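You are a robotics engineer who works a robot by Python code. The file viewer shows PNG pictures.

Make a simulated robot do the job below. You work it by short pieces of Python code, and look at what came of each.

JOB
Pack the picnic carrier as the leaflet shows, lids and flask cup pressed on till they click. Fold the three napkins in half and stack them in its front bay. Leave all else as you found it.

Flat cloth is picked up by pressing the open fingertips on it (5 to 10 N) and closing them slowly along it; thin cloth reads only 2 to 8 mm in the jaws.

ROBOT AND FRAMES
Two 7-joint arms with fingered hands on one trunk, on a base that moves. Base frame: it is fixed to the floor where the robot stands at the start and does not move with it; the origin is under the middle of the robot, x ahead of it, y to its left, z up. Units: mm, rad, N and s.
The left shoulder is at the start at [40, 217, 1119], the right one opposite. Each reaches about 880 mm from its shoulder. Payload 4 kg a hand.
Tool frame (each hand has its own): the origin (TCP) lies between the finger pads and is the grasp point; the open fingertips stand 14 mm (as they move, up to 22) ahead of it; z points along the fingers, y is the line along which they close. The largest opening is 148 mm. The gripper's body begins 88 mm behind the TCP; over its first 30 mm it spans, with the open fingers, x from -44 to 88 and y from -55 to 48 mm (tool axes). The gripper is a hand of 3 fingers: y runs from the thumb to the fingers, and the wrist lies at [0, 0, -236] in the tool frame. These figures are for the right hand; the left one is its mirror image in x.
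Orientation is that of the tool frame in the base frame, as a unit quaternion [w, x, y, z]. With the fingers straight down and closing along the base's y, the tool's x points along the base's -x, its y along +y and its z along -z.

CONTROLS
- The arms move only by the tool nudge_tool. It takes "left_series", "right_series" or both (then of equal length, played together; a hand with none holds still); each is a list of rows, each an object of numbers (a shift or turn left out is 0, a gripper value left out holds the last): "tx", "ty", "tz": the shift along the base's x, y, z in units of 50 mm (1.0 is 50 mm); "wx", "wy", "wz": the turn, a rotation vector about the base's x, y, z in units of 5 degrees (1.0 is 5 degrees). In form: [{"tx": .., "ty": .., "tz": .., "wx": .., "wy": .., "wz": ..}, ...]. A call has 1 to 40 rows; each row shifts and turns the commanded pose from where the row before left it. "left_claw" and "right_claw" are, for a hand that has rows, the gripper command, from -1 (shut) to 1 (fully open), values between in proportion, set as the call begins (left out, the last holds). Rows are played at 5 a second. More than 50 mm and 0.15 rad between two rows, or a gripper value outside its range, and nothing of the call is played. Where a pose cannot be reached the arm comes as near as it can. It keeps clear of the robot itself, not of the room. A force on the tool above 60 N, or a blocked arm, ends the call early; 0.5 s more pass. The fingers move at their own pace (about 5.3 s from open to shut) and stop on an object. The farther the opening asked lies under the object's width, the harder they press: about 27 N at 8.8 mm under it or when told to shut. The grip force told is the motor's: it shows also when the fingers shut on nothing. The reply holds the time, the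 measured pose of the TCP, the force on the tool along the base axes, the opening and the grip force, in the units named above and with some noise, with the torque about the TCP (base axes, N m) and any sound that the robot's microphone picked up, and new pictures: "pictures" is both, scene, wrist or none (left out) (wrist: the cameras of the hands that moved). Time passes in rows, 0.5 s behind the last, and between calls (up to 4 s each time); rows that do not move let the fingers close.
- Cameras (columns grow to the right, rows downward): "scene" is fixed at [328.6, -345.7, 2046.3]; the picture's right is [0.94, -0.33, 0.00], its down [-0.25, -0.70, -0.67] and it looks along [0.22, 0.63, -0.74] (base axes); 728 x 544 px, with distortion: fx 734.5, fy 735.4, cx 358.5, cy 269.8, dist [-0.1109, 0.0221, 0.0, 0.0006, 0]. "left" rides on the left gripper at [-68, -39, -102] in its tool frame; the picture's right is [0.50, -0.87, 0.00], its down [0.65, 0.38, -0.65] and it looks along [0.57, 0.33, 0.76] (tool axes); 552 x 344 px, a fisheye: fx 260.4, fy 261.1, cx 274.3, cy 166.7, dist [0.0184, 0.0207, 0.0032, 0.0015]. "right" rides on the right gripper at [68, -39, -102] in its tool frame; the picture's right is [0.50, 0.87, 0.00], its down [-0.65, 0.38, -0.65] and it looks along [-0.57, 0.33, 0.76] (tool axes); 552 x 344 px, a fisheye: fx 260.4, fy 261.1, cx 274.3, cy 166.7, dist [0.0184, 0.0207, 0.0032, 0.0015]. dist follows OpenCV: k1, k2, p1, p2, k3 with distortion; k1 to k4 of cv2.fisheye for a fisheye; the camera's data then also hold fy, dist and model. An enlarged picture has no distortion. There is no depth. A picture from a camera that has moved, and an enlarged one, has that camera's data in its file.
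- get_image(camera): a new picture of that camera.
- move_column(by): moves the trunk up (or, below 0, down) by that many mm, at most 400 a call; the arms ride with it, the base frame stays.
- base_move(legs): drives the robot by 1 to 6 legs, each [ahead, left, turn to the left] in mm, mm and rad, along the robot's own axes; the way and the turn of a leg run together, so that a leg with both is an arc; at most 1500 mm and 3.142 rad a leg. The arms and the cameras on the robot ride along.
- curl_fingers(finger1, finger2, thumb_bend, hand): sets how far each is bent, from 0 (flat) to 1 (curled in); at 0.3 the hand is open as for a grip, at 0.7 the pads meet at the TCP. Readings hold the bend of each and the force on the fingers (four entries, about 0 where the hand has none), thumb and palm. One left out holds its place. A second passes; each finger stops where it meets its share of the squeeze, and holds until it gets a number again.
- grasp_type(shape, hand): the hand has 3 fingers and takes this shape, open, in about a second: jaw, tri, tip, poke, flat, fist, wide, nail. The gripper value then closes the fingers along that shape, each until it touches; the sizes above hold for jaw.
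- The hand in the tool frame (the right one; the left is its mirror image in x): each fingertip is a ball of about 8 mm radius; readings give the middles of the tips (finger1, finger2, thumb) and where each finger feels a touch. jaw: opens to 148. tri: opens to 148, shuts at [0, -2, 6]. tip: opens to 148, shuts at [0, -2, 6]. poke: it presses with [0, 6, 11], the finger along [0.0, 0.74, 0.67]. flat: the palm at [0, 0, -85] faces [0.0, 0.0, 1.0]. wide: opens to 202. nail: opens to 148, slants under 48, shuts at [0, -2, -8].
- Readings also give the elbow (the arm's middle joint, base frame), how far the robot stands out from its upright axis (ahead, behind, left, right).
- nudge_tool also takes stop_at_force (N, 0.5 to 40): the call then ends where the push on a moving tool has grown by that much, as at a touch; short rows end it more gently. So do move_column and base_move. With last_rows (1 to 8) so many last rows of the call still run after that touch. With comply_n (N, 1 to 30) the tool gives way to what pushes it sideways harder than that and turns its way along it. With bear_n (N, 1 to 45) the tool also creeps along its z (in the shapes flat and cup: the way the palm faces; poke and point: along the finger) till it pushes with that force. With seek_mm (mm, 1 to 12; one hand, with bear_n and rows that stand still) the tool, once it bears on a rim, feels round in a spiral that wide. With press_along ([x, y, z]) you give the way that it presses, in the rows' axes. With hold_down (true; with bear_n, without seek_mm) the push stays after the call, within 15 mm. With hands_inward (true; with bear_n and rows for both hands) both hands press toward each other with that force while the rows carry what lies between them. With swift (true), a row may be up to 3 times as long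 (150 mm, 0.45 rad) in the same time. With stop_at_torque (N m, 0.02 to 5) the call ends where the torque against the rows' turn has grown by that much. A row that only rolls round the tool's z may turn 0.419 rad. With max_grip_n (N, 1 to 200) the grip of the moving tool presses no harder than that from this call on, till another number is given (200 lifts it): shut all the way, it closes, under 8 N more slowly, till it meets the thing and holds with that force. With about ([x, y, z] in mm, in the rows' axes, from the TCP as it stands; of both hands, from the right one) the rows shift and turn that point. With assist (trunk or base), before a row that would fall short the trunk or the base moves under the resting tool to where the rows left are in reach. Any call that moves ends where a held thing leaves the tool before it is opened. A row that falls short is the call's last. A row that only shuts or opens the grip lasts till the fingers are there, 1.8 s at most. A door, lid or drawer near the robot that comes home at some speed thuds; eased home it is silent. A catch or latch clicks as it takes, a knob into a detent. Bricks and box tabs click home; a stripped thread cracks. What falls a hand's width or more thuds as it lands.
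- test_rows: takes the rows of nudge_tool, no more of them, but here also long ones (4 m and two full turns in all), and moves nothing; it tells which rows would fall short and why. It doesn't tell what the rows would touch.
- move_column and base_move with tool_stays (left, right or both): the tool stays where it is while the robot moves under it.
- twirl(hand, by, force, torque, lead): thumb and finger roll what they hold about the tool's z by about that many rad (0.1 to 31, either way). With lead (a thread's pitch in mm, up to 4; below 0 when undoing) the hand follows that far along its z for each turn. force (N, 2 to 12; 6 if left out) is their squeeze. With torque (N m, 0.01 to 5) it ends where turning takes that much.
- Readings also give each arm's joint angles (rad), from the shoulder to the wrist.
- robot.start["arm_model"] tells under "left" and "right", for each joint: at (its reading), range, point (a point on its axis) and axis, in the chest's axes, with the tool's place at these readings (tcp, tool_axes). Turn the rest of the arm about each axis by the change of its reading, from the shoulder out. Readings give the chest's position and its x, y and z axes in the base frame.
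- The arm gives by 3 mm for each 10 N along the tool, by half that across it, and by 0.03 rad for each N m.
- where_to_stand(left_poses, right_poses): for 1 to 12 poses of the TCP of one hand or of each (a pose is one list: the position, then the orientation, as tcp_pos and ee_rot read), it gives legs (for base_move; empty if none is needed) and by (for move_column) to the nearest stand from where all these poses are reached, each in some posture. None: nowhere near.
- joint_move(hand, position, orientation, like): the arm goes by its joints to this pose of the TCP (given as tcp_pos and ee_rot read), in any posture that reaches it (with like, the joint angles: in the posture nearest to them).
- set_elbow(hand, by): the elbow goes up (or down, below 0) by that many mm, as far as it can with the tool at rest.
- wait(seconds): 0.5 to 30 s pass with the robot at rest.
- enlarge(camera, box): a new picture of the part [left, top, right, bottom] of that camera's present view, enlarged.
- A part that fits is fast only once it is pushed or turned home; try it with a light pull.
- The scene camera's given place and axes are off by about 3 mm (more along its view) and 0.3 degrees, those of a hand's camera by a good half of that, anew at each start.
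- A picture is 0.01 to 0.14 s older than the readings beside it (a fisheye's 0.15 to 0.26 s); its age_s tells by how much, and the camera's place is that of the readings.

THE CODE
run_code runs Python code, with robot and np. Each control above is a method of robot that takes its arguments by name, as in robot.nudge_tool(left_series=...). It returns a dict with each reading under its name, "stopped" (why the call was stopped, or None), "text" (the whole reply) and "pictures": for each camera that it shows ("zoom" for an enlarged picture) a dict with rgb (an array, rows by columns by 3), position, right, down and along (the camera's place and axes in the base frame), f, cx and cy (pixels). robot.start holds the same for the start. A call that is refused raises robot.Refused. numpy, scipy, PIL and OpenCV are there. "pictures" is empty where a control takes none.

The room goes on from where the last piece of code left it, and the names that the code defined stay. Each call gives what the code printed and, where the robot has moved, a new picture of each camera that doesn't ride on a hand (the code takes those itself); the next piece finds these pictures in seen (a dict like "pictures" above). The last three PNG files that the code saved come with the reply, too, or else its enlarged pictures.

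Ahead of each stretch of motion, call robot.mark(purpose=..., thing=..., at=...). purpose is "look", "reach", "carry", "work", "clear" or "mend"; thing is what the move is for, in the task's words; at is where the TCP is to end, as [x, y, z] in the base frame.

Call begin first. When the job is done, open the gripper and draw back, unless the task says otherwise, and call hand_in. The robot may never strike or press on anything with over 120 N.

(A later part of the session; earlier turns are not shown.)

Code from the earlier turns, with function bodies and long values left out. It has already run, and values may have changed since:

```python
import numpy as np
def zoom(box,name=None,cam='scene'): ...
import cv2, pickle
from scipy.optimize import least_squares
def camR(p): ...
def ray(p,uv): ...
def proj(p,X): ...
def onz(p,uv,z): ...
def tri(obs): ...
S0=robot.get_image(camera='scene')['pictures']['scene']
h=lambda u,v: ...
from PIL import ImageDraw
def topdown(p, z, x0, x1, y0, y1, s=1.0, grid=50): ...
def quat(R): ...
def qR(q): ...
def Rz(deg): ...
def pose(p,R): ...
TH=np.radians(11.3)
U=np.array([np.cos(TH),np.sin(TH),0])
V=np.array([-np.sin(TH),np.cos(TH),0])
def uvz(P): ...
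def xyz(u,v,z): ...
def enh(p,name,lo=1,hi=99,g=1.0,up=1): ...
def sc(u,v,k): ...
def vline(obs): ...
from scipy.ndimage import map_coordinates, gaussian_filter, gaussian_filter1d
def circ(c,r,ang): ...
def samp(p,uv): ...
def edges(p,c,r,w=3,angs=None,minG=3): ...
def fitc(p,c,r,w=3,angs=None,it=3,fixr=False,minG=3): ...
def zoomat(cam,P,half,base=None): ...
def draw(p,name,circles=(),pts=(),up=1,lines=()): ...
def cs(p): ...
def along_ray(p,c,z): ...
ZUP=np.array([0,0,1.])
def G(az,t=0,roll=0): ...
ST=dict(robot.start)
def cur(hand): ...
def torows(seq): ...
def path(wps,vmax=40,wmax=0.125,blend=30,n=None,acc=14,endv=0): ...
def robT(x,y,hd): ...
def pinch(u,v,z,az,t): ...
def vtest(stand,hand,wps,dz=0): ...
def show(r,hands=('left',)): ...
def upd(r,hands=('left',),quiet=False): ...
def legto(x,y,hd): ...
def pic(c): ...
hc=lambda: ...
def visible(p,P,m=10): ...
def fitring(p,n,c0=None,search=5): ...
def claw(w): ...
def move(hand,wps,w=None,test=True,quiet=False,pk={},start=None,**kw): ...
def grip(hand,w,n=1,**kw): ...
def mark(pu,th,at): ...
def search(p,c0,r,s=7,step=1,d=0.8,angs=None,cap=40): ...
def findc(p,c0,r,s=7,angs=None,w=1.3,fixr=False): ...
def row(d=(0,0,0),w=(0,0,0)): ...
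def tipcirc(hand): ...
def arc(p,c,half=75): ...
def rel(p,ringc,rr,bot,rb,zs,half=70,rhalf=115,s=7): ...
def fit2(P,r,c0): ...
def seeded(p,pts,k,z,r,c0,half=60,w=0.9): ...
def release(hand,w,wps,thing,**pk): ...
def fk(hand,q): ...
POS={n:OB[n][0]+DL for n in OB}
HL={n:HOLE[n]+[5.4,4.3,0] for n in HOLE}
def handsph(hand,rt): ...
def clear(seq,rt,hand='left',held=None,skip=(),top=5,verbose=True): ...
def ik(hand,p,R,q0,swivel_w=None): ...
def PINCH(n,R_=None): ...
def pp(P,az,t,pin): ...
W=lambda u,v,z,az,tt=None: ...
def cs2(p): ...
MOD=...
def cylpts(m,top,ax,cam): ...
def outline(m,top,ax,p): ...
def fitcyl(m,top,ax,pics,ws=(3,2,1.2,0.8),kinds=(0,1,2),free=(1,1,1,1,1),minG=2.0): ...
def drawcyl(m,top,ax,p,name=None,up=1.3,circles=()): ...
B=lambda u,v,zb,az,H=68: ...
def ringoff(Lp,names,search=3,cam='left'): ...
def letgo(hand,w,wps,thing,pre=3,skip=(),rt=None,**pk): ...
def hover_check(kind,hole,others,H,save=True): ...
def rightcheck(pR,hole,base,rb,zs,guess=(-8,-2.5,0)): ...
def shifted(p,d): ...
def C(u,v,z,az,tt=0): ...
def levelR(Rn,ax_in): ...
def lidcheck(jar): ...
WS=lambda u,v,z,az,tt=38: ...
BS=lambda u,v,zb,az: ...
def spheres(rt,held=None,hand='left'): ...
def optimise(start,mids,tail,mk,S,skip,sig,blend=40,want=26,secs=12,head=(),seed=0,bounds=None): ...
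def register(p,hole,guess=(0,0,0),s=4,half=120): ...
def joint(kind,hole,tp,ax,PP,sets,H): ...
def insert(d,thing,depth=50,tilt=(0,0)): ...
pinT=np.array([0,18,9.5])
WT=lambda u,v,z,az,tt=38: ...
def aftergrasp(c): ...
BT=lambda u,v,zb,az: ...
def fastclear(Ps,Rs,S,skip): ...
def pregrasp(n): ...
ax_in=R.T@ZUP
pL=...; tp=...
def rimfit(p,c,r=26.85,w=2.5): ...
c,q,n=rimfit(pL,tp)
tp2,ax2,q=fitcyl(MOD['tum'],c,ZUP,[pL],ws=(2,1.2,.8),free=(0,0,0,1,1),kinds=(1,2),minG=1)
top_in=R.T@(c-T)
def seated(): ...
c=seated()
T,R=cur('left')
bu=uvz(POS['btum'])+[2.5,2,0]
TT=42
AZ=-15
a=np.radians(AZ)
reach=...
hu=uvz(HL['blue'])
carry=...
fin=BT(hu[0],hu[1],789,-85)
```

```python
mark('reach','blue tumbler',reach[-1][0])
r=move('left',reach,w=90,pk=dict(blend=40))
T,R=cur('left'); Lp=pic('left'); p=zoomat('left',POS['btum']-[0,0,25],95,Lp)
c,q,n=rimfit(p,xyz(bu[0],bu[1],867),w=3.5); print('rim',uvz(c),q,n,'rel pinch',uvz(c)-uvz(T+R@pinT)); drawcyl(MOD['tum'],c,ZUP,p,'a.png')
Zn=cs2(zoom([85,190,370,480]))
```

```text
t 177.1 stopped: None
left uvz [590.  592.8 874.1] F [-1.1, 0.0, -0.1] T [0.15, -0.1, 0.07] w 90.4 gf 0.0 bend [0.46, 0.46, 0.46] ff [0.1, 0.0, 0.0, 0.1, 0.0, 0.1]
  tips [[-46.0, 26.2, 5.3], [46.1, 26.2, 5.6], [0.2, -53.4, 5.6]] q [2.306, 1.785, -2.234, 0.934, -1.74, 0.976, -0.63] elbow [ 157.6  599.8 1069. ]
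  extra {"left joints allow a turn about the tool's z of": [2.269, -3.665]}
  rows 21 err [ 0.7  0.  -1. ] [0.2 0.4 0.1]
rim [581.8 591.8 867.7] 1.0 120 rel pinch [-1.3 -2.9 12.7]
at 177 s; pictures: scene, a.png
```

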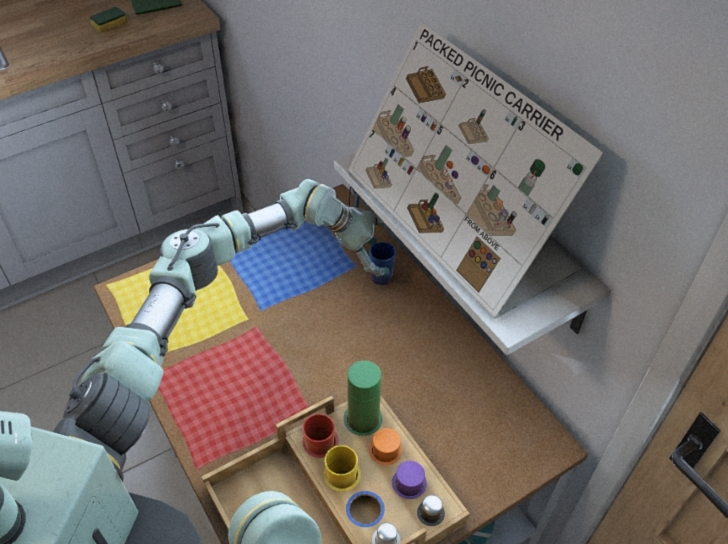

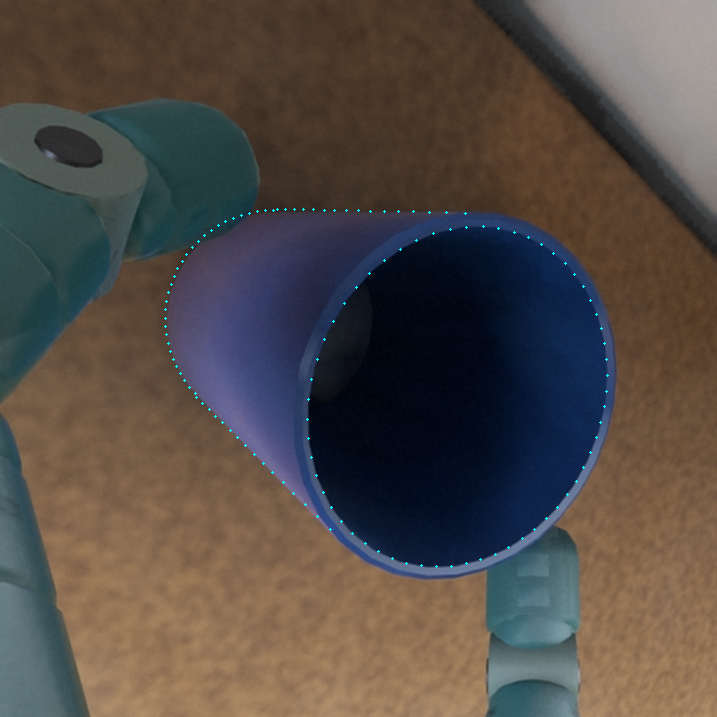

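```python
mark('reach','blue tumbler',cur('left')[0])
r=upd(robot.curl_fingers(finger1=0.66,finger2=0.66,hand='left'))
T,R=cur('left'); Lp=pic('left'); pL=zoomat('left',c-[0,0,25],95,Lp)
c2=search(pL,c+U*4,26.85,s=6,d=0.6,cap=60); c2,q,n=rimfit(pL,c2,w=3)
tp,ax,q2=fitcyl(MOD['tum'],c2,ZUP,[pL],ws=(2,1.2,.8),free=(0,0,0,1,1),kinds=(1,2),minG=1); print('held',uvz(tp),q,np.degrees([ax@U,ax@V]),q2); drawcyl(MOD['tum'],tp,ax,pL,'a.png')
top_in=R.T@(tp-T); ax_in=R.T@ZUP
hu=uvz(HL['blue'])+[-1,-1,0]
carry=[BT(505,519,816,-24),BT(250,301,917,-73),BT(246,117,903,-83),BT(hu[0],hu[1],875,-85),BT(hu[0],hu[1],836,-85)]
pk=dict(blend=40,vmax=38)
res=clear(path([cur('left')]+carry,**pk),[36,36,53],held=('btum',top_in,ax_in),skip=['table'],top=7)
if q>0.7 and min(ST['left_finger forces'][:2])>4 and np.degrees(np.arccos(ax[2]))<4 and min(x[0] for x in res if x[1] not in('deck',))>=12:
    mark('carry','blue tumbler',carry[-1][0]-[0,0,46])
    r=move('left',carry,pk=pk)
    if r:
        tp,ax,ro,pL,pS,pR=hover_check('tum','blue',['white','purple','yellow','black'],88)
        c,q,n=rimfit(pL,tp); print('rim',uvz(c)-uvz(HL['blue']),q,n)
        tp2,ax2,q=fitcyl(MOD['tum'],c,ZUP,[pL],ws=(2,1.2,.8),free=(0,0,0,1,1),kinds=(1,2),minG=1); print(np.degrees([ax2@U,ax2@V]),q,uvz(tp2-88*ax2)-uvz(HL['blue']))
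```

```text
t 178.2 stopped: None
left uvz [589.9 593.1 873.7] F [-1.1, -0.1, -0.3] T [0.16, -0.13, 0.08] w 61.6 gf 7.3 bend [0.53, 0.53, 0.46] ff [7.0, 7.0, 0.1, 0.0, 0.1, 0.0]
  tips [[-33.0, 16.5, 8.5], [33.1, 15.6, 10.0], [0.2, -53.4, 5.6]] q [2.306, 1.787, -2.234, 0.934, -1.742, 0.976, -0.628] elbow [ 157.6  599.8 1069. ]
  extra {'left_mean force': [-1.06, -0.04, -0.21], 'left_touch': [[-28.1, 15.8, 9.9], [28.7, 15.0, 10.5], None], 'right_mean force': [0.14, -0.11, -0.17]}
held [588.9 592.  868.4] 1.0 [ 0.6 -0.1] 0.79
  clearance: [(7, 'deck', 'held', 22.0), (19, 'ytum', 'held', 18.7), (20, 'salt', 'held', 22.0), (21, 'flask', 'held', 12.3), (23, 'flask', 'f1', 14.7), (27, 'hL', 'held', 11.0), (27, 'rtum', 'held', 12.3)] of 22
t 183.4 stopped: None
left uvz [248.2 115.  930.2] F [-0.7, 0.4, 0.0] T [0.08, -0.1, 0.11] w 61.6 gf 6.7 bend [0.53, 0.53, 0.46] ff [6.9, 7.0, 0.1, 0.0, 0.0, 0.0]
  tips [[-33.0, 16.5, 8.5], [33.1, 15.6, 10.0], [0.2, -53.4, 5.6]] q [1.815, 1.539, -1.869, 2.354, -1.969, 0.93, -0.079] elbow [ 208.2  551.9 1121. ]
  extra {'left_touch': [[-28.1, 17.1, 10.5], [27.5, 14.7, 9.8], None], "left joints allow a turn about the tool's z of": [2.793, -2.967]}
  rows 22 err [-0.8 -0.7  0.9] [ 0.  -0.2  0.1]
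top [248.9 114.8 927.4] tilt [1.1 0.2] 0.77 base [247.3 114.6 839.4] moved in hand [ 2.  -0.3  2.5]
  white off uv [-1.8 -1.2] dr 0.19 q 0.61 90
  purple off uv [-1.2 -1.4] dr 0.01 q 0.73 83
  yellow off uv [-1.3 -1.6] dr -0.03 q 0.56 87
  blue off uv [3.8 1.4] dr 0.4 q 0.47 89
base - HL (u,v) [-1.6 -2.4 10.4]
rim [-0.7 -2.5 96. ] 1.0 120
[-0.3 -0.2] 0.83 [-0.2 -2.2  8. ]
at 183 s; pictures: scene, a.png, b.png, c.png
```

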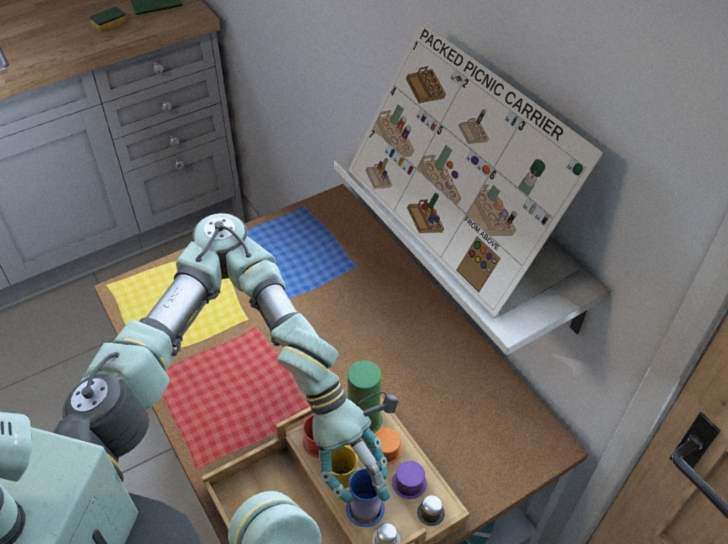

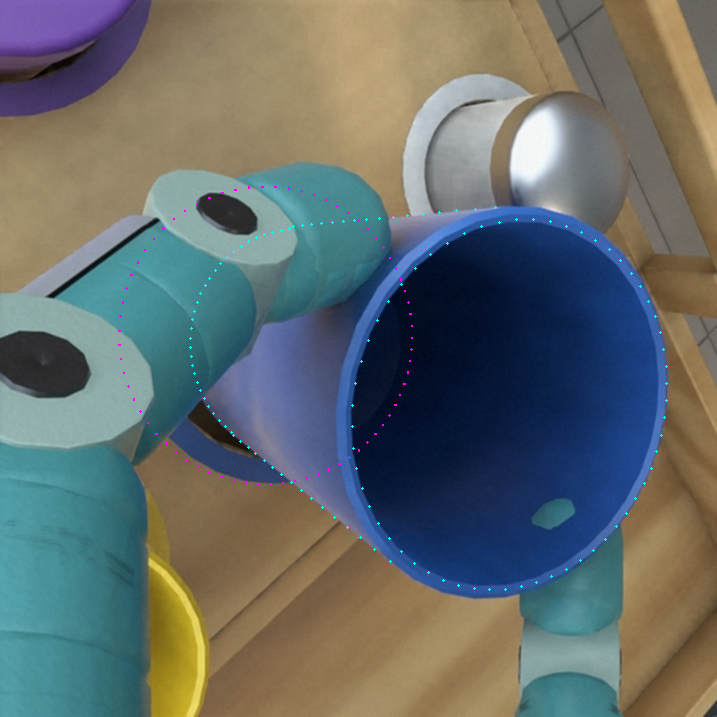

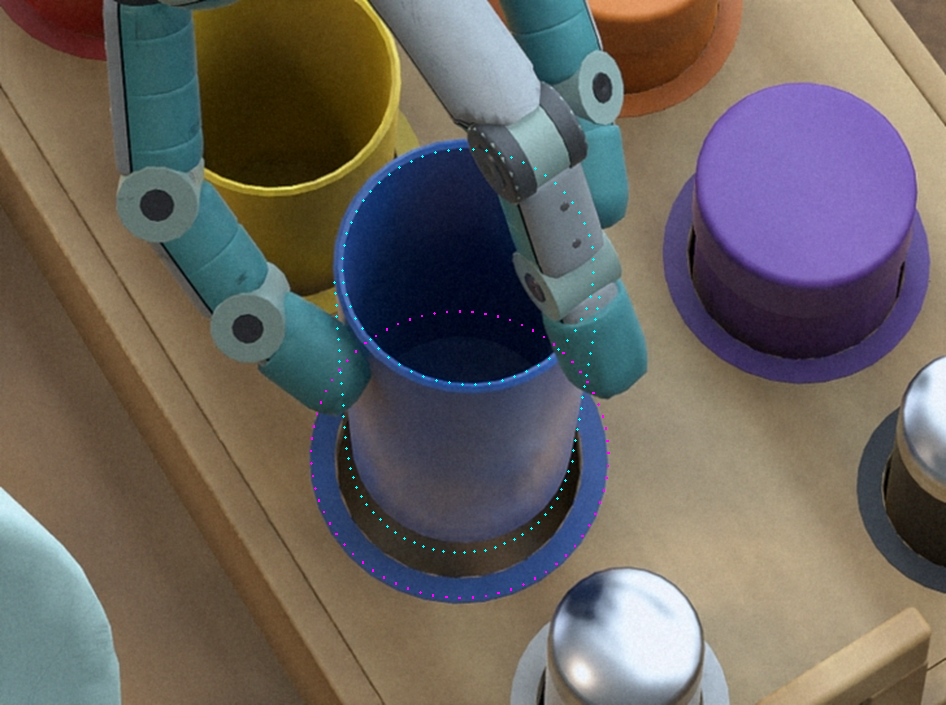

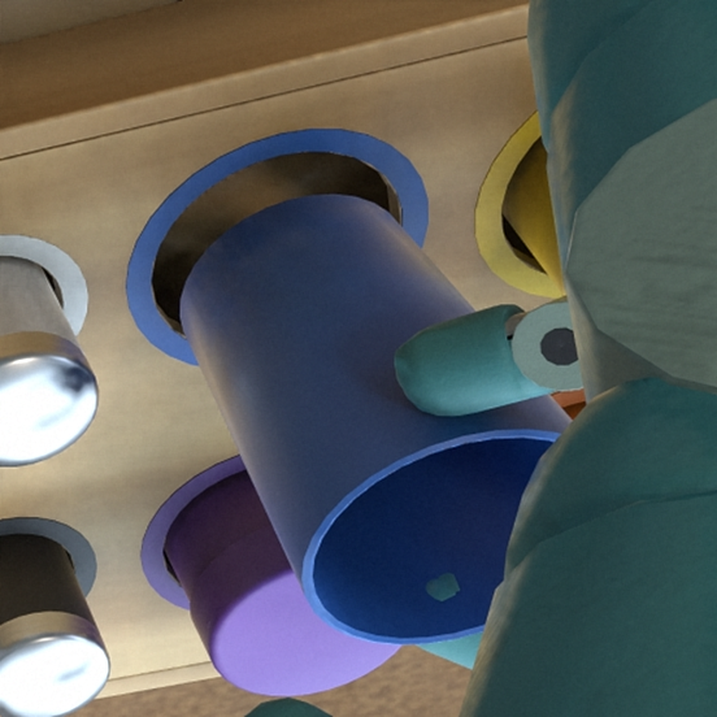

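```python
T,R=cur('left'); top_in=R.T@(c-T)
r=insert(-U*1.3+V*0.7,'blue tumbler',50)
c=seated()
```

```text
t 186.6 stopped: stopped in row 13 (left hand): the force on the tool changed by as much as was asked; the commanded pose now lies on the row's line, as far along as the tool got
left uvz [247.5 115.3 883.1] F [-0.9, 0.5, 1.0] T [0.09, -0.1, 0.13] w 59.9 gf 7.1 bend [0.54, 0.54, 0.46] ff [7.1, 7.2, 0.0, 0.1, 0.0, 0.0]
  tips [[-32.7, 13.9, 10.3], [35.2, 14.2, 9.7], [0.2, -53.4, 5.6]] q [1.688, 1.522, -1.929, 2.337, -2.091, 0.777, 0.014] elbow [ 211.3  547.2 1115. ]
  extra {'left_touch': [[-26.7, 14.1, 9.5], [27.8, 13.9, 10.3], None], "left joints allow a turn about the tool's z of": [2.967, -2.967], 'stopped in row 13 (left hand)': "the force on the tool changed by as much as was asked; the commanded pose now lies on the row's line, as far along as the tool got"}
top by arm [247.4 114.8 877.9]
rim [247.1 113.8 879.4] 1.0
at 187 s; pictures: scene, a.png
```

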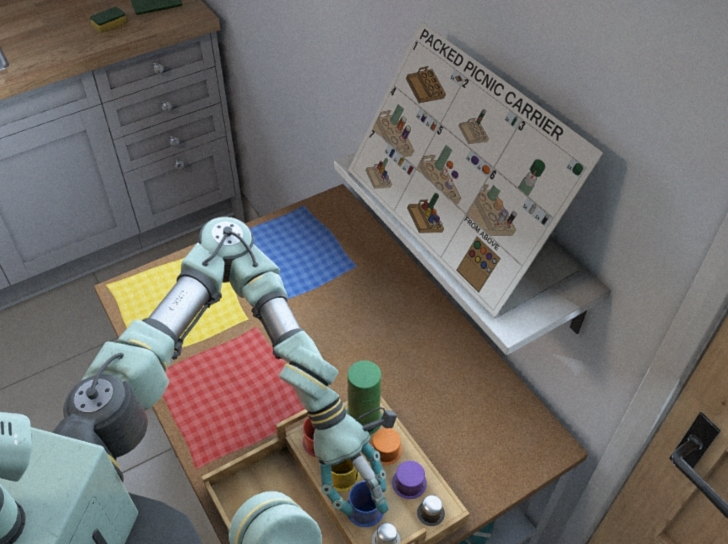

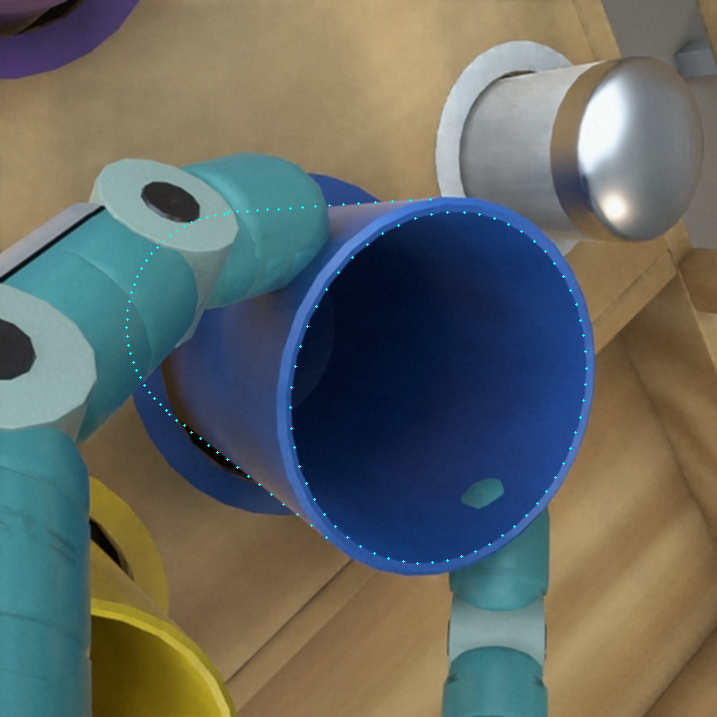

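```python
POS['btum']=np.r_[HL['blue'][:2],878.5]
T,R=cur('left'); r=letgo('left',78,[(T+[0,0,45],R)],'blue tumbler',pre=2,skip=['deck'],rt=47)
standA=(*xyz(-260,474,0)[:2],TH)
def virt(stand,w,dz=0):
    T=robT(*ST['robot x, y, heading'])@np.linalg.inv(robT(*stand)); return (T[:3,:3]@w[0]+T[:3,3]-[0,0,dz],T[:3,:3]@w[1])
def vtest2(stand,Ls,Rs_,dz=0):
    a=[cur('left')]+[virt(stand,w,dz) for w in Ls]; b=[cur('right')]+[virt(stand,w,dz) for w in Rs_]
    return robot.test_rows(left_series=torows(a),right_series=torows(b))['text'].split('\nleft fingertips')[0]
def both(u,v,z,sep=160,tt=0,az=0): return (xyz(u,v+sep/2,z),G(az,tt)),(xyz(u,v-sep/2,z),G(az,tt))
for nm,pts in (('red',[both(145,490,930),both(145,490,795),both(145,490,960,125),both(150,168,975,125),both(175,168,915,125),both(62,168,822,125,-15),both(62,168,900,125,-15)]),
               ('yellow',[both(145,490,930),both(138,780,860),both(138,780,795),both(138,780,960,125)])):
    print(nm,vtest2(standA,[p[0] for p in pts],[p[1] for p in pts]))
```

```text
clearance: [(6, 'btum', 'f1', 0.0), (18, 'ytum', 'f1', 0.0), (20, 'pjar', 'f1', 0.3), (27, 'ojar', 'f1', 0.0), (41, 'salt', 'th', 0.0)] of 4
t 190.5 stopped: None
left uvz [248.2 116.1 928.1] F [-0.5, 0.6, 0.0] T [0.0, -0.08, 0.07] w 78.4 gf 0.0 bend [0.49, 0.49, 0.49] ff [0.0, 0.0, 0.1, 0.1, 0.0, 0.0]
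  tips [[-40.5, 24.0, 5.4], [40.9, 23.5, 7.1], [0.0, -46.9, 5.4]] q [1.765, 1.543, -1.827, 2.354, -1.972, 0.925, -0.08] elbow [ 207.4  553.1 1120. ]
  extra {"left joints allow a turn about the tool's z of": [2.793, -2.967]}
red left hand would fall short: row 4, 5, 6, 7 (row 4: joint 2 at its end (1 is at the shoulder); short by 12.0 mm and 0.0 rad; no clear posture reaches the last pose from here; it does with the base -71.0 mm ahead and -71.0 to the left and the trunk moved by 150.0; it does with the tool turned by [-0.087, 0.506, 0.087] rad about the base axes; with assist the robot looks for a place from which the rows are in reach)
yellow right hand would fall short: row 4 (row 4: joint 2 at its end (1 is at the shoulder); short by 52.0 mm and 0.017 rad; no clear posture reaches the last pose from here; it does with the base 71.0 mm ahead and 71.0 to the left; it does with the tool turned by [0.262, 0.052, 0.0] rad about the base axes; with assist the robot looks for a place from which the rows are in reach)
at 190 s; pictures: scene
```

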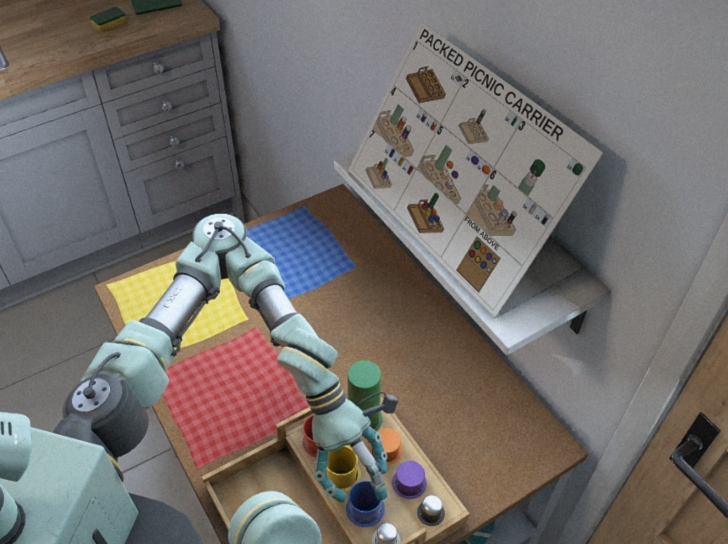

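```python
def sq(u,v): return (*xyz(u,v,0)[:2],TH)
def tst(stand,pts,dz=0): return vtest2(stand,[p[0] for p in pts],[p[1] for p in pts],dz)[:170]
for u0,v0 in ((-260,300),(-260,340),(-260,380),(-290,340)):
    print(u0,v0,tst(sq(u0,v0),[both(145,v0,930),both(145,490,860),both(145,490,795),both(145,490,960,125),both(150,168,975,125),both(175,168,915,125),both(62,168,822,125,-15),both(62,168,900,125,-15)]))
for u0,v0 in ((-260,620),(-260,680)):
    print(u0,v0,tst(sq(u0,v0),[both(145,v0,930),both(138,780,860),both(138,780,795),both(138,780,960,125)]))
for u0,dz in ((-250,0),(-250,-90),(-240,-90)):
    print(u0,dz,tst(sq(u0,772),[both(145,772,930),both(300,772,860),both(420,772,795),both(420,772,795,125),both(400,772,940,125)],dz))
```

```text
-260 300 every row is in reach
-260 340 every row is in reach
-260 380 every row is in reach
-290 340 every row is in reach
-260 620 every row is in reach
-260 680 every row is in reach
-250 0 left hand would fall short: row 4 (row 4: the arm is stretched; short by 18.0 mm and 0.0 rad; another posture of the arm reaches the last pose; with assist the robot look
-250 -90 every row is in reach
-240 -90 every row is in reach
at 190 s; pictures: scene
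```

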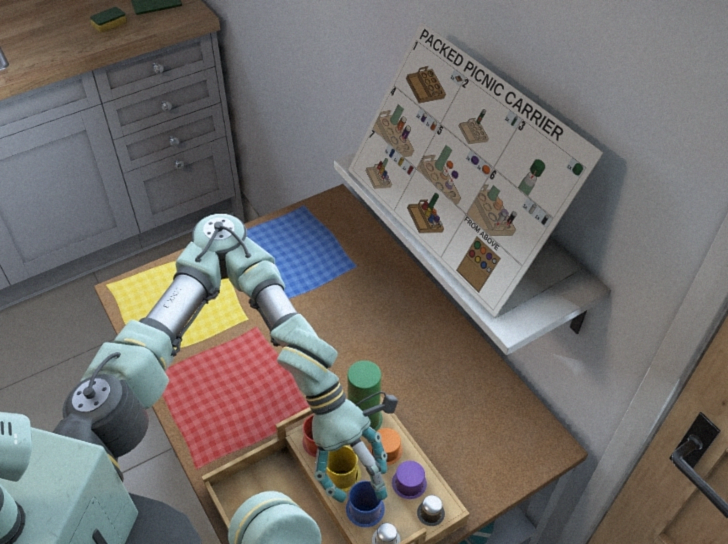

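```python
def move2(Lw,Rw,w=None,test=True,quiet=False,pk={},pre=0,post=0,**kw):
    a=path([cur('left')]+list(Lw),**pk); b=path([cur('right')]+list(Rw),**pk); n=max(len(a),len(b))-1
    a=path([cur('left')]+list(Lw),n=n,**pk); b=path([cur('right')]+list(Rw),n=n,**pk)
    ra=[row()]*pre+torows(a)+[row()]*post; rb=[row()]*pre+torows(b)+[row()]*post
    if test:
        tt=robot.test_rows(left_series=ra,right_series=rb)['text']
        if not tt.startswith('every row'): print('NOT MOVED:',tt); return None
    if w is not None: kw['left_claw']=kw['right_claw']=claw(w)
    r=robot.nudge_tool(left_series=ra,right_series=rb,**kw); upd(r,('left','right'),quiet); return r
standA=sq(-262,340)
wl,wr=both(145,490,945); wl=virt(standA,wl); wr=virt(standA,wr); print(uvz(wl[0]),uvz(wr[0]))
clear(path([cur('left'),wl]),47,top=4)
mark('reach','red napkin',wl[0])
r=move2([wl],[wr],w=52,pk=dict(vmax=25,wmax=0.11))
if r:
    x0,y0,h0=ST['robot x, y, heading']; mid=(*xyz(-280,270,0)[:2],(h0+TH)/2)
    def leg(a,b):
        dh=b[2]-a[2]; d=Rz(-np.degrees(a[2]+dh/2))[:2,:2]@np.array([b[0]-a[0],b[1]-a[1]])/np.sinc(dh/2/np.pi); return [float(d[0]),float(d[1]),float(dh)]
    legs=[leg((x0,y0,h0),mid),leg(mid,standA)]; print(legs)
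    mark('reach','red napkin',xyz(145,570,945))
    r=upd(robot.base_move(legs=legs),('left','right')); print(uvz([*r['robot x, y, heading'][:2],0]),r['robot x, y, heading'][2]-TH)
```

```text
[188.3  74.5 945. ] [ 75.1 -38.6 945. ]
  clearance: [(23, 'btum', 'f1', 1.7), (40, 'ytum', 'f1', 3.0), (44, 'pjar', 'f1', 0.0), (53, 'flask', 'palm', 0.0)] of 12
t 195.1 stopped: None
left uvz [188.   73.8 944.4] F [0.0, -0.4, 0.1] T [0.08, 0.0, -0.01] w 52.4 gf 0.0 bend [0.56, 0.56, 0.56] ff [0.1, 0.0, 0.0, 0.0, 0.1, 0.0]
  tips [[-30.0, 16.6, 5.8], [28.9, 17.1, 6.0], [0.4, -34.1, 6.2]] q [1.916, 0.89, -1.796, 2.159, -1.929, 1.784, 0.682] elbow [ 278.2  341.1 1199. ]
right uvz [ 74.  -38.4 946.5] F [0.0, -0.1, 0.2] T [0.0, -0.02, -0.01] w 52.6 gf 0.1 bend [0.56, 0.56, 0.55] ff [0.0, 0.1, 0.0, 0.0, 0.0, 0.0]
  tips [[28.8, 16.6, 6.0], [-29.4, 17.0, 5.1], [0.2, -33.6, 5.8]] q [1.789, 0.07, -1.618, 1.751, -1.932, 1.813, 1.1] elbow [-129.  -232.2 1198. ]
  extra {"left joints allow a turn about the tool's z of": [3.665, -2.967], "right joints allow a turn about the tool's z of": [2.443, -4.014]}
[[-54.238486130826615, 48.4630179107063, 0.39311110273767963], [4.0087076532551915, 72.63420755992678, 0.3931111027376796]]
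t 198.0 stopped: None
left uvz [148.4 557.5 945.2] F [-0.6, 0.0, 0.3] T [0.0, -0.1, 0.0] w 52.4 gf 0.1 bend [0.56, 0.56, 0.56] ff [0.0, 0.0, 0.0, 0.0, 0.1, 0.0]
  tips [[-30.0, 16.6, 5.8], [28.9, 17.1, 6.0], [0.4, -34.1, 6.2]] q [1.916, 0.885, -1.796, 2.154, -1.927, 1.787, 0.681] elbow [  26.9  813.5 1200. ]
right uvz [145.1 397.1 947.1] F [0.6, 0.3, -0.7] T [-0.05, 0.08, -0.04] w 52.6 gf 0.1 bend [0.56, 0.56, 0.55] ff [0.1, 0.0, 0.0, 0.0, 0.0, 0.0]
  tips [[28.8, 16.6, 6.0], [-29.4, 17.0, 5.1], [0.2, -33.6, 5.8]] q [1.789, 0.073, -1.618, 1.754, -1.93, 1.813, 1.1] elbow [ 135.7  117.7 1198. ]
[-258.   335.9    0. ] -0.007222205475359261
at 198 s; pictures: scene
```

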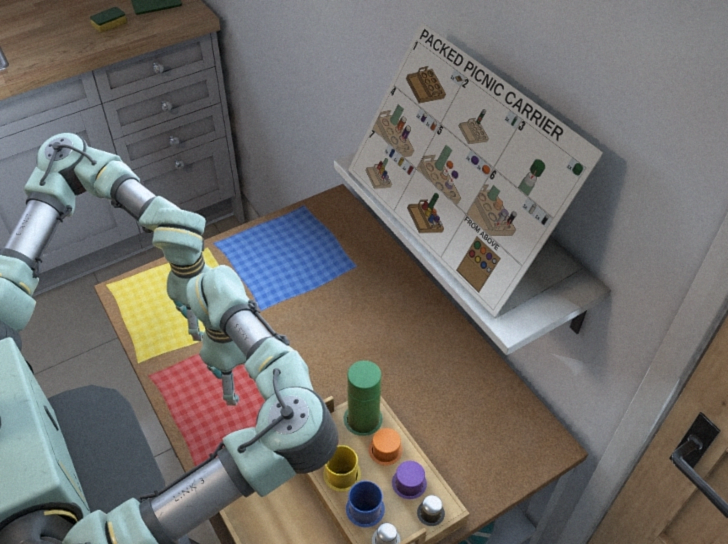

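```python
Sp=pic('scene'); Lp=pic('left'); Rp=pic('right')
from PIL import Image
Image.fromarray(Sp['rgb']).resize((1456,1088),Image.LANCZOS).save('s.png')
Image.fromarray(Lp['rgb']).resize((1104,688),Image.LANCZOS).save('l.png')
Image.fromarray(Rp['rgb']).resize((1104,688),Image.LANCZOS).save('r.png')
```

```text
at 198 s; pictures: s.png, l.png, r.png
```

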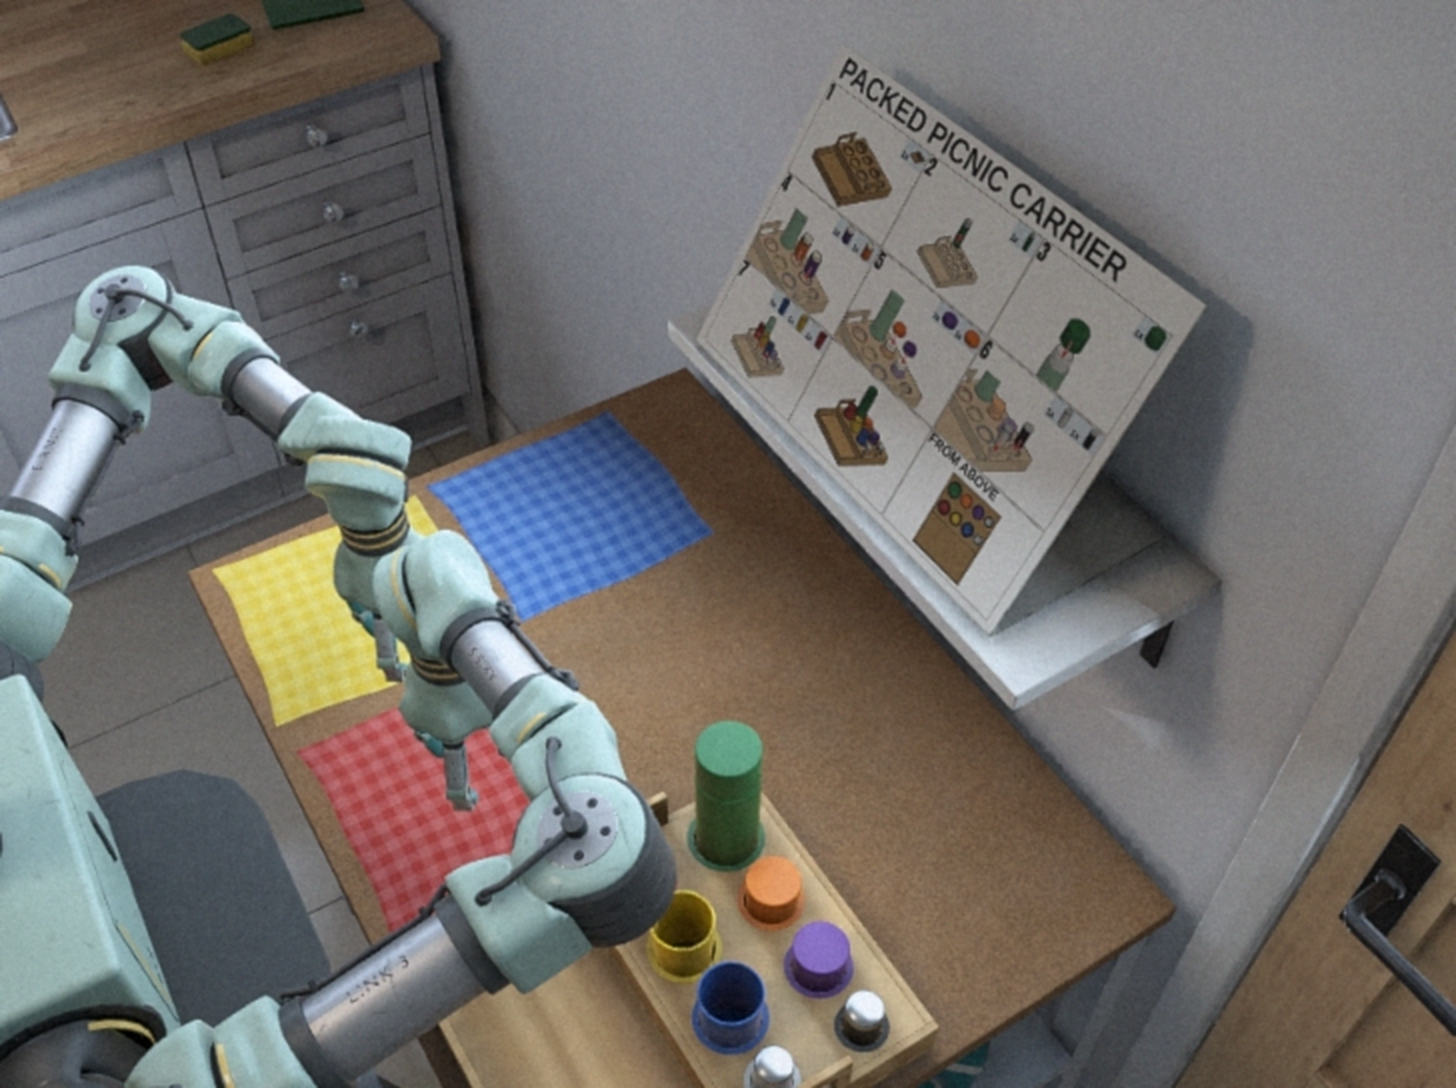

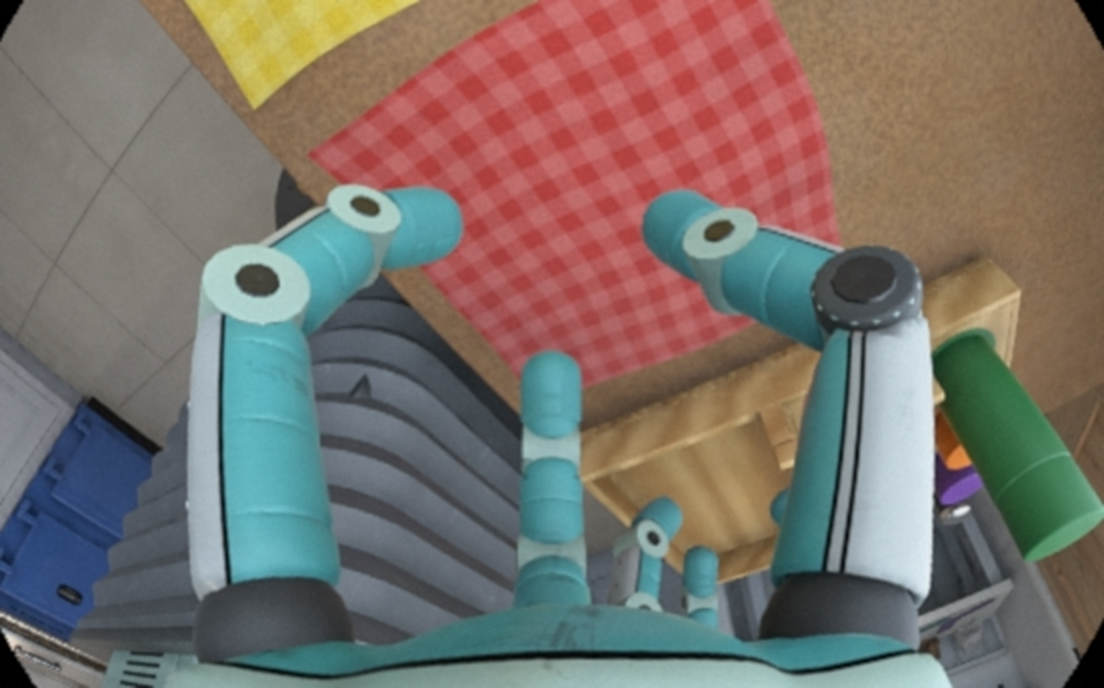

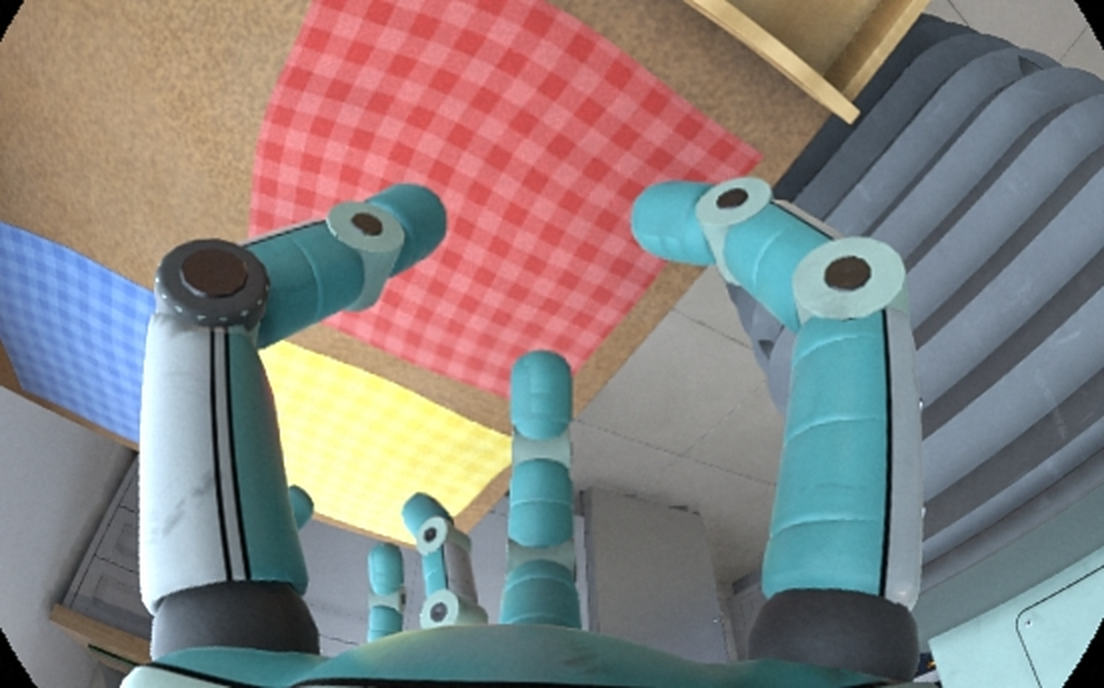

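```python
def tdu(p,z,u0,u1,v0,v1,s=1.5,grid=50):
    H=int((u1-u0)*s); W=int((v1-v0)*s)
    us=u1-(np.arange(H)+.5)/s; vs=v1-(np.arange(W)+.5)/s
    A,B=np.meshgrid(us,vs,indexing='ij')
    O=xyz(0,0,z); P=O+A.ravel()[:,None]*U+B.ravel()[:,None]*V
    uv=proj(p,P).astype(np.float32)
    im=cv2.remap(p['rgb'],uv[:,0].reshape(H,W),uv[:,1].reshape(H,W),cv2.INTER_CUBIC)
    im=Image.fromarray(im); d=ImageDraw.Draw(im,'RGBA')
    if grid:
        for x in range(int(np.ceil(u0/grid)*grid),int(u1)+1,grid):
            d.line([(0,(u1-x)*s),(W,(u1-x)*s)],fill=(255,255,255,90)); d.text((2,(u1-x)*s-11),str(x),fill=(255,255,0))
        for y in range(int(np.ceil(v0/grid)*grid),int(v1)+1,grid):
            d.line([((v1-y)*s,0),((v1-y)*s,H)],fill=(255,255,255,90)); d.text(((v1-y)*s+2,2),str(y),fill=(0,255,255))
    return im
def hcat(ims):
    W=sum(i.width for i in ims); H=max(i.height for i in ims); o=Image.new('RGB',(W,H)); x=0
    for i in ims: o.paste(i,(x,0)); x+=i.width
    return o
hcat([tdu(Lp,781,-20,320,320,660,2),tdu(Rp,781,-20,320,320,660,2)]).save('a.png')
hcat([tdu(cs2(Sp),781,-20,600,300,950,1.2),tdu(cs2(S0),781,-20,600,300,950,1.2)]).save('b.png')
print(ST['robot x, y, heading'], uvz(cur('left')[0]), uvz(cur('right')[0]))
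print({k:v for k,v in ST.items() if k!='text'})
```

```text
[-13.8, 278.8, 0.19] [148.4 557.5 945.2] [145.1 397.1 947.1]
{'stopped': None, 'time_s': 198.0, 'left_tcp_pos': [341.3, 575.8, 945.2], 'left_ee_rot': [0.0, 0.77, -0.638, 0.003], 'left_contact_force': [-0.6, 0.0, 0.3], 'left_ft_torque': [0.0, -0.1, 0.0], 'left_grip_width': 52.4, 'left_grasp_force': 0.1, 'left_shape': 'jaw', 'left_bend': [0.56, 0.56, 0.56], 'left_finger forces': [0.0, 0.0, 0.0, 0.0, 0.1, 0.0], 'left_fingertips': [[-30.0, 16.6, 5.8], [28.9, 17.1, 6.0], [0.4, -34.1, 6.2]], 'left_joint angles': [1.916, 0.885, -1.796, 2.154, -1.927, 1.787, 0.681], 'left_elbow': [172.0, 803.0, 1200.0], 'right_tcp_pos': [369.5, 417.8, 947.1], 'right_ee_rot': [0.001, 0.769, -0.639, -0.002], 'right_contact_force': [0.6, 0.3, -0.7], 'right_ft_torque': [-0.05, 0.08, -0.04], 'right_grip_width': 52.6, 'right_grasp_force': 0.1, 'right_shape': 'jaw', 'right_bend': [0.56, 0.56, 0.55], 'right_finger forces': [0.1, 0.0, 0.0, 0.0, 0.0, 0.0], 'right_fingertips': [[28.8, 16.6, 6.0], [-29.4, 17.0, 5.1], [0.2, -33.6, 5.8]], 'right_joint angles': [1.789, 0.073, -1.618, 1.754, -1.93, 1.813, 1.1], 'right_elbow': [415.0, 142.0, 1198.0], 'trunk travel left (down, up)': [-290.0, 215.0], 'robot x, y, heading': [-13.8, 278.8, 0.19], 'stands out': [480.0, 280.0, 550.0, 280.0], 'chest position': [-11.0, 278.7, 1119.3], 'chest axes': [[0.9828, 0.1848, -0.0045], [-0.1848, 0.9828, 0.0006], [0.0046, 0.0003, 1.0]], 'pictures': {'scene': {'position': array([ 328.6, -345.7, 2046.3]), 'right': array([ 0.9, -0.3,  0. ]), 'down': array([-0.2, -0.7, -0.7]), 'along': array([ 0.2,  0.6, -0.7]), 'f': 734.5, 'cx': 358.5, 'cy': 269.8, 'fy': 735.4, 'dist': array([-0.1,  0. ,  0. ,  0. ,  0. ]), 'model': 'radial', 'age_s': 0.027, 'rgb': array([[[ 89,  72,  58],
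        [ 88,  72,  58],
        [ 85,  70,  58],
        ...,
        [125, 125, 126],
        [130, 128, 128],
        [133, 131, 132]],

       [[ 80,  63,  52],
        [ 79,  62,  48],
        [ 80,  64,  51],
        ...,
        [127, 126, 128],
        [129, 128, 130],
        [128, 126, 128]],

       [[ 78,  64,  51],
        [ 75,  60,  46],
        [ 77,  61,  46],
        ...,
        [131, 131, 132],
        [130, 127, 129],
        [127, 127, 127]],

       ...,

       [[122, 153, 156],
        [120, 150, 156],
        [125, 156, 160],
        ...,
        [110,  90,  69],
        [108,  88,  67],
        [109,  89,  68]],

       [[121, 150, 153],
        [117, 148, 151],
        [117, 148, 151],
        ...,
        [111,  93,  74],
        [112,  94,  73],
        [114,  92,  71]],

       [[114, 144, 146],
        [112, 145, 146],
        [115, 145, 148],
        ...,
        [113,  93,  75],
        [115,  97,  75],
        [117,  99,  78]]], shape=(544, 728, 3), dtype=uint8)}, 'right': {'position': array([ 313.7,   -3.2, 1181.9]), 'right': array([-0.5,  0.9,  0. ]), 'down': array([0.7, 0.4, 0.7]), 'along': array([ 0.6,  0.3, -0.8]), 'f': 260.4, 'cx': 274.3, 'cy': 166.7, 'fy': 261.1, 'dist': array([0., 0., 0., 0.]), 'model': 'fisheye', 'age_s': 0.22, 'rgb': array([[[0, 1, 0],
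        [0, 1, 1],
        [0, 0, 0],
        ...,
        [0, 0, 0],
        [0, 0, 0],
        [0, 0, 0]],

       [[1, 2, 2],
        [0, 0, 0],
        [0, 0, 0],
        ...,
        [0, 0, 0],
        [0, 0, 0],
        [0, 0, 0]],

       [[0, 1, 1],
        [0, 0, 1],
        [0, 0, 0],
        ...,
        [0, 0, 0],
        [1, 1, 1],
        [0, 0, 0]],

       ...,

       [[0, 2, 0],
        [1, 2, 1],
        [0, 0, 0],
        ...,
        [0, 0, 0],
        [0, 0, 0],
        [0, 0, 0]],

       [[0, 0, 0],
        [0, 1, 1],
        [0, 0, 0],
        ...,
        [1, 1, 0],
        [0, 1, 0],
        [0, 0, 0]],

       [[0, 0, 0],
        [0, 0, 0],
        [0, 0, 0],
        ...,
        [0, 0, 0],
        [0, 0, 0],
        [0, 0, 0]]], shape=(344, 552, 3), dtype=uint8)}, 'left': {'position': array([ 378.9,  289.5, 1176.3]), 'right': array([-0.5, -0.9,  0. ]), 'down': array([-0.7,  0.4,  0.7]), 'along': array([-0.6,  0.3, -0.8]), 'f': 260.4, 'cx': 274.3, 'cy': 166.7, 'fy': 261.1, 'dist': array([0., 0., 0., 0.]), 'model': 'fisheye', 'age_s': 0.191, 'rgb': array([[[0, 1, 3],
        [2, 2, 2],
        [0, 0, 0],
        ...,
        [0, 0, 0],
        [1, 2, 1],
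        [3, 3, 2]],

       [[1, 1, 2],
        [0, 0, 0],
        [0, 0, 0],
        ...,
        [1, 1, 1],
        [1, 1, 0],
        [1, 1, 0]],

       [[0, 1, 0],
        [1, 0, 1],
        [2, 1, 2],
        ...,
        [1, 2, 2],
        [0, 1, 0],
        [0, 0, 0]],

       ...,

       [[0, 0, 0],
        [1, 0, 1],
        [2, 2, 1],
        ...,
        [0, 1, 0],
        [0, 0, 0],
        [0, 0, 0]],

       [[0, 0, 0],
        [0, 0, 0],
        [2, 2, 1],
        ...,
        [0, 1, 1],
        [0, 0, 0],
        [0, 0, 0]],

       [[0, 0, 0],
        [0, 0, 0],
        [0, 0, 0],
        ...,
        [1, 3, 1],
        [0, 0, 0],
        [0, 0, 0]]], shape=(344, 552, 3), dtype=uint8)}}, 'arm_model': {'left': {'at': [-0.12357, 2.1869, 0.45867, 2.22442, -1.431, 1.70449, -1.30236], 'range': [[-1.15192, 2.96706], [-0.40143, 2.56563], [-2.56563, 2.56563], [0.03491, 2.51327], [-2.86234, 2.86234], [-2.86234, 2.86234], [-3.00197, 3.00197]], 'point': [[36.1, 144.6, 1.2], [36.1, 214.7, 1.3], [43.6, 304.0, 64.3], [89.4, 504.7, 218.9], [170.2, 457.4, 223.8], [302.3, 325.3, 195.4], [302.4, 325.5, 140.4]], 'axis': [[0.0, -1.0, -0.0017], [0.9928, 0.0002, -0.1197], [-0.0692, -0.8152, -0.575], [0.3519, 0.5194, -0.7787], [-0.699, 0.6991, 0.1504], [0.2266, 0.8337, 0.5036], [-0.003, -0.0033, 1.0]], 'slides': [False, False, False, False, False, False, False], 'tcp': [303.0, 326.1, -40.3], 'tool_axes': [[-1.0, -0.0017, -0.003], [-0.0017, 1.0, 0.0033], [0.003, 0.0033, -1.0]]}, 'right': {'at': [1.93243, 0.1405, -1.3528, 1.74393, -1.9354, 2.18969, 2.48325], 'range': [[-1.15192, 2.96706], [-0.40143, 2.56563], [-2.56563, 2.56563], [0.03491, 2.51327], [-2.86234, 2.86234], [-2.86234, 2.86234], [-3.00197, 3.00197]], 'point': [[36.1, -148.3, 0.7], [36.1, -218.4, 0.6], [137.4, -233.8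, 39.3], [375.4, -240.7, 137.2], [393.3, -153.1, 165.7], [372.6, 31.3, 201.1], [372.8, 31.4, 146.1]], 'axis': [[0.0, -1.0, -0.0017], [0.3571, 0.0015, -0.9341], [0.9249, -0.1406, 0.3533], [-0.3769, -0.2156, 0.9008], [-0.1096, 0.9761, 0.1877], [-0.6825, 0.5322, -0.501], [0.0039, 0.0034, -1.0]], 'slides': [False, False, False, False, False, False, False], 'tcp': [373.5, 32.1, -34.5], 'tool_axes': [[-1.0, 0.001, -0.0039], [0.0009, 1.0, 0.0034], [0.0039, 0.0034, -1.0]]}}, "left joints allow a turn about the tool's z of": [3.665, -2.967], 'left_mean force': [-1.06, -0.04, -0.21], 'left_touch': [[-26.7, 14.1, 9.5], [27.8, 13.9, 10.3], None], 'right_mean force': [0.14, -0.11, -0.17], 'stopped in row 13 (left hand)': "the force on the tool changed by as much as was asked; the commanded pose now lies on the row's line, as far along as the tool got", 'stopped in row 14 (left hand)': "the force on the tool changed by as much as was asked; the commanded pose now lies on the row's line, as far along as the tool got", 'heard': 'snap', 'stopped in row 12 (left hand)': "the force on the tool changed by as much as was asked; the commanded pose now lies on the row's line, as far along as the tool got", 'stopped in row 10 (left hand)': "the force on the tool changed by as much as was asked; the commanded pose now lies on the row's line, as far along as the tool got", "right joints allow a turn about the tool's z of": [2.443, -4.014]}
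at 198 s; pictures: a.png, b.png
```

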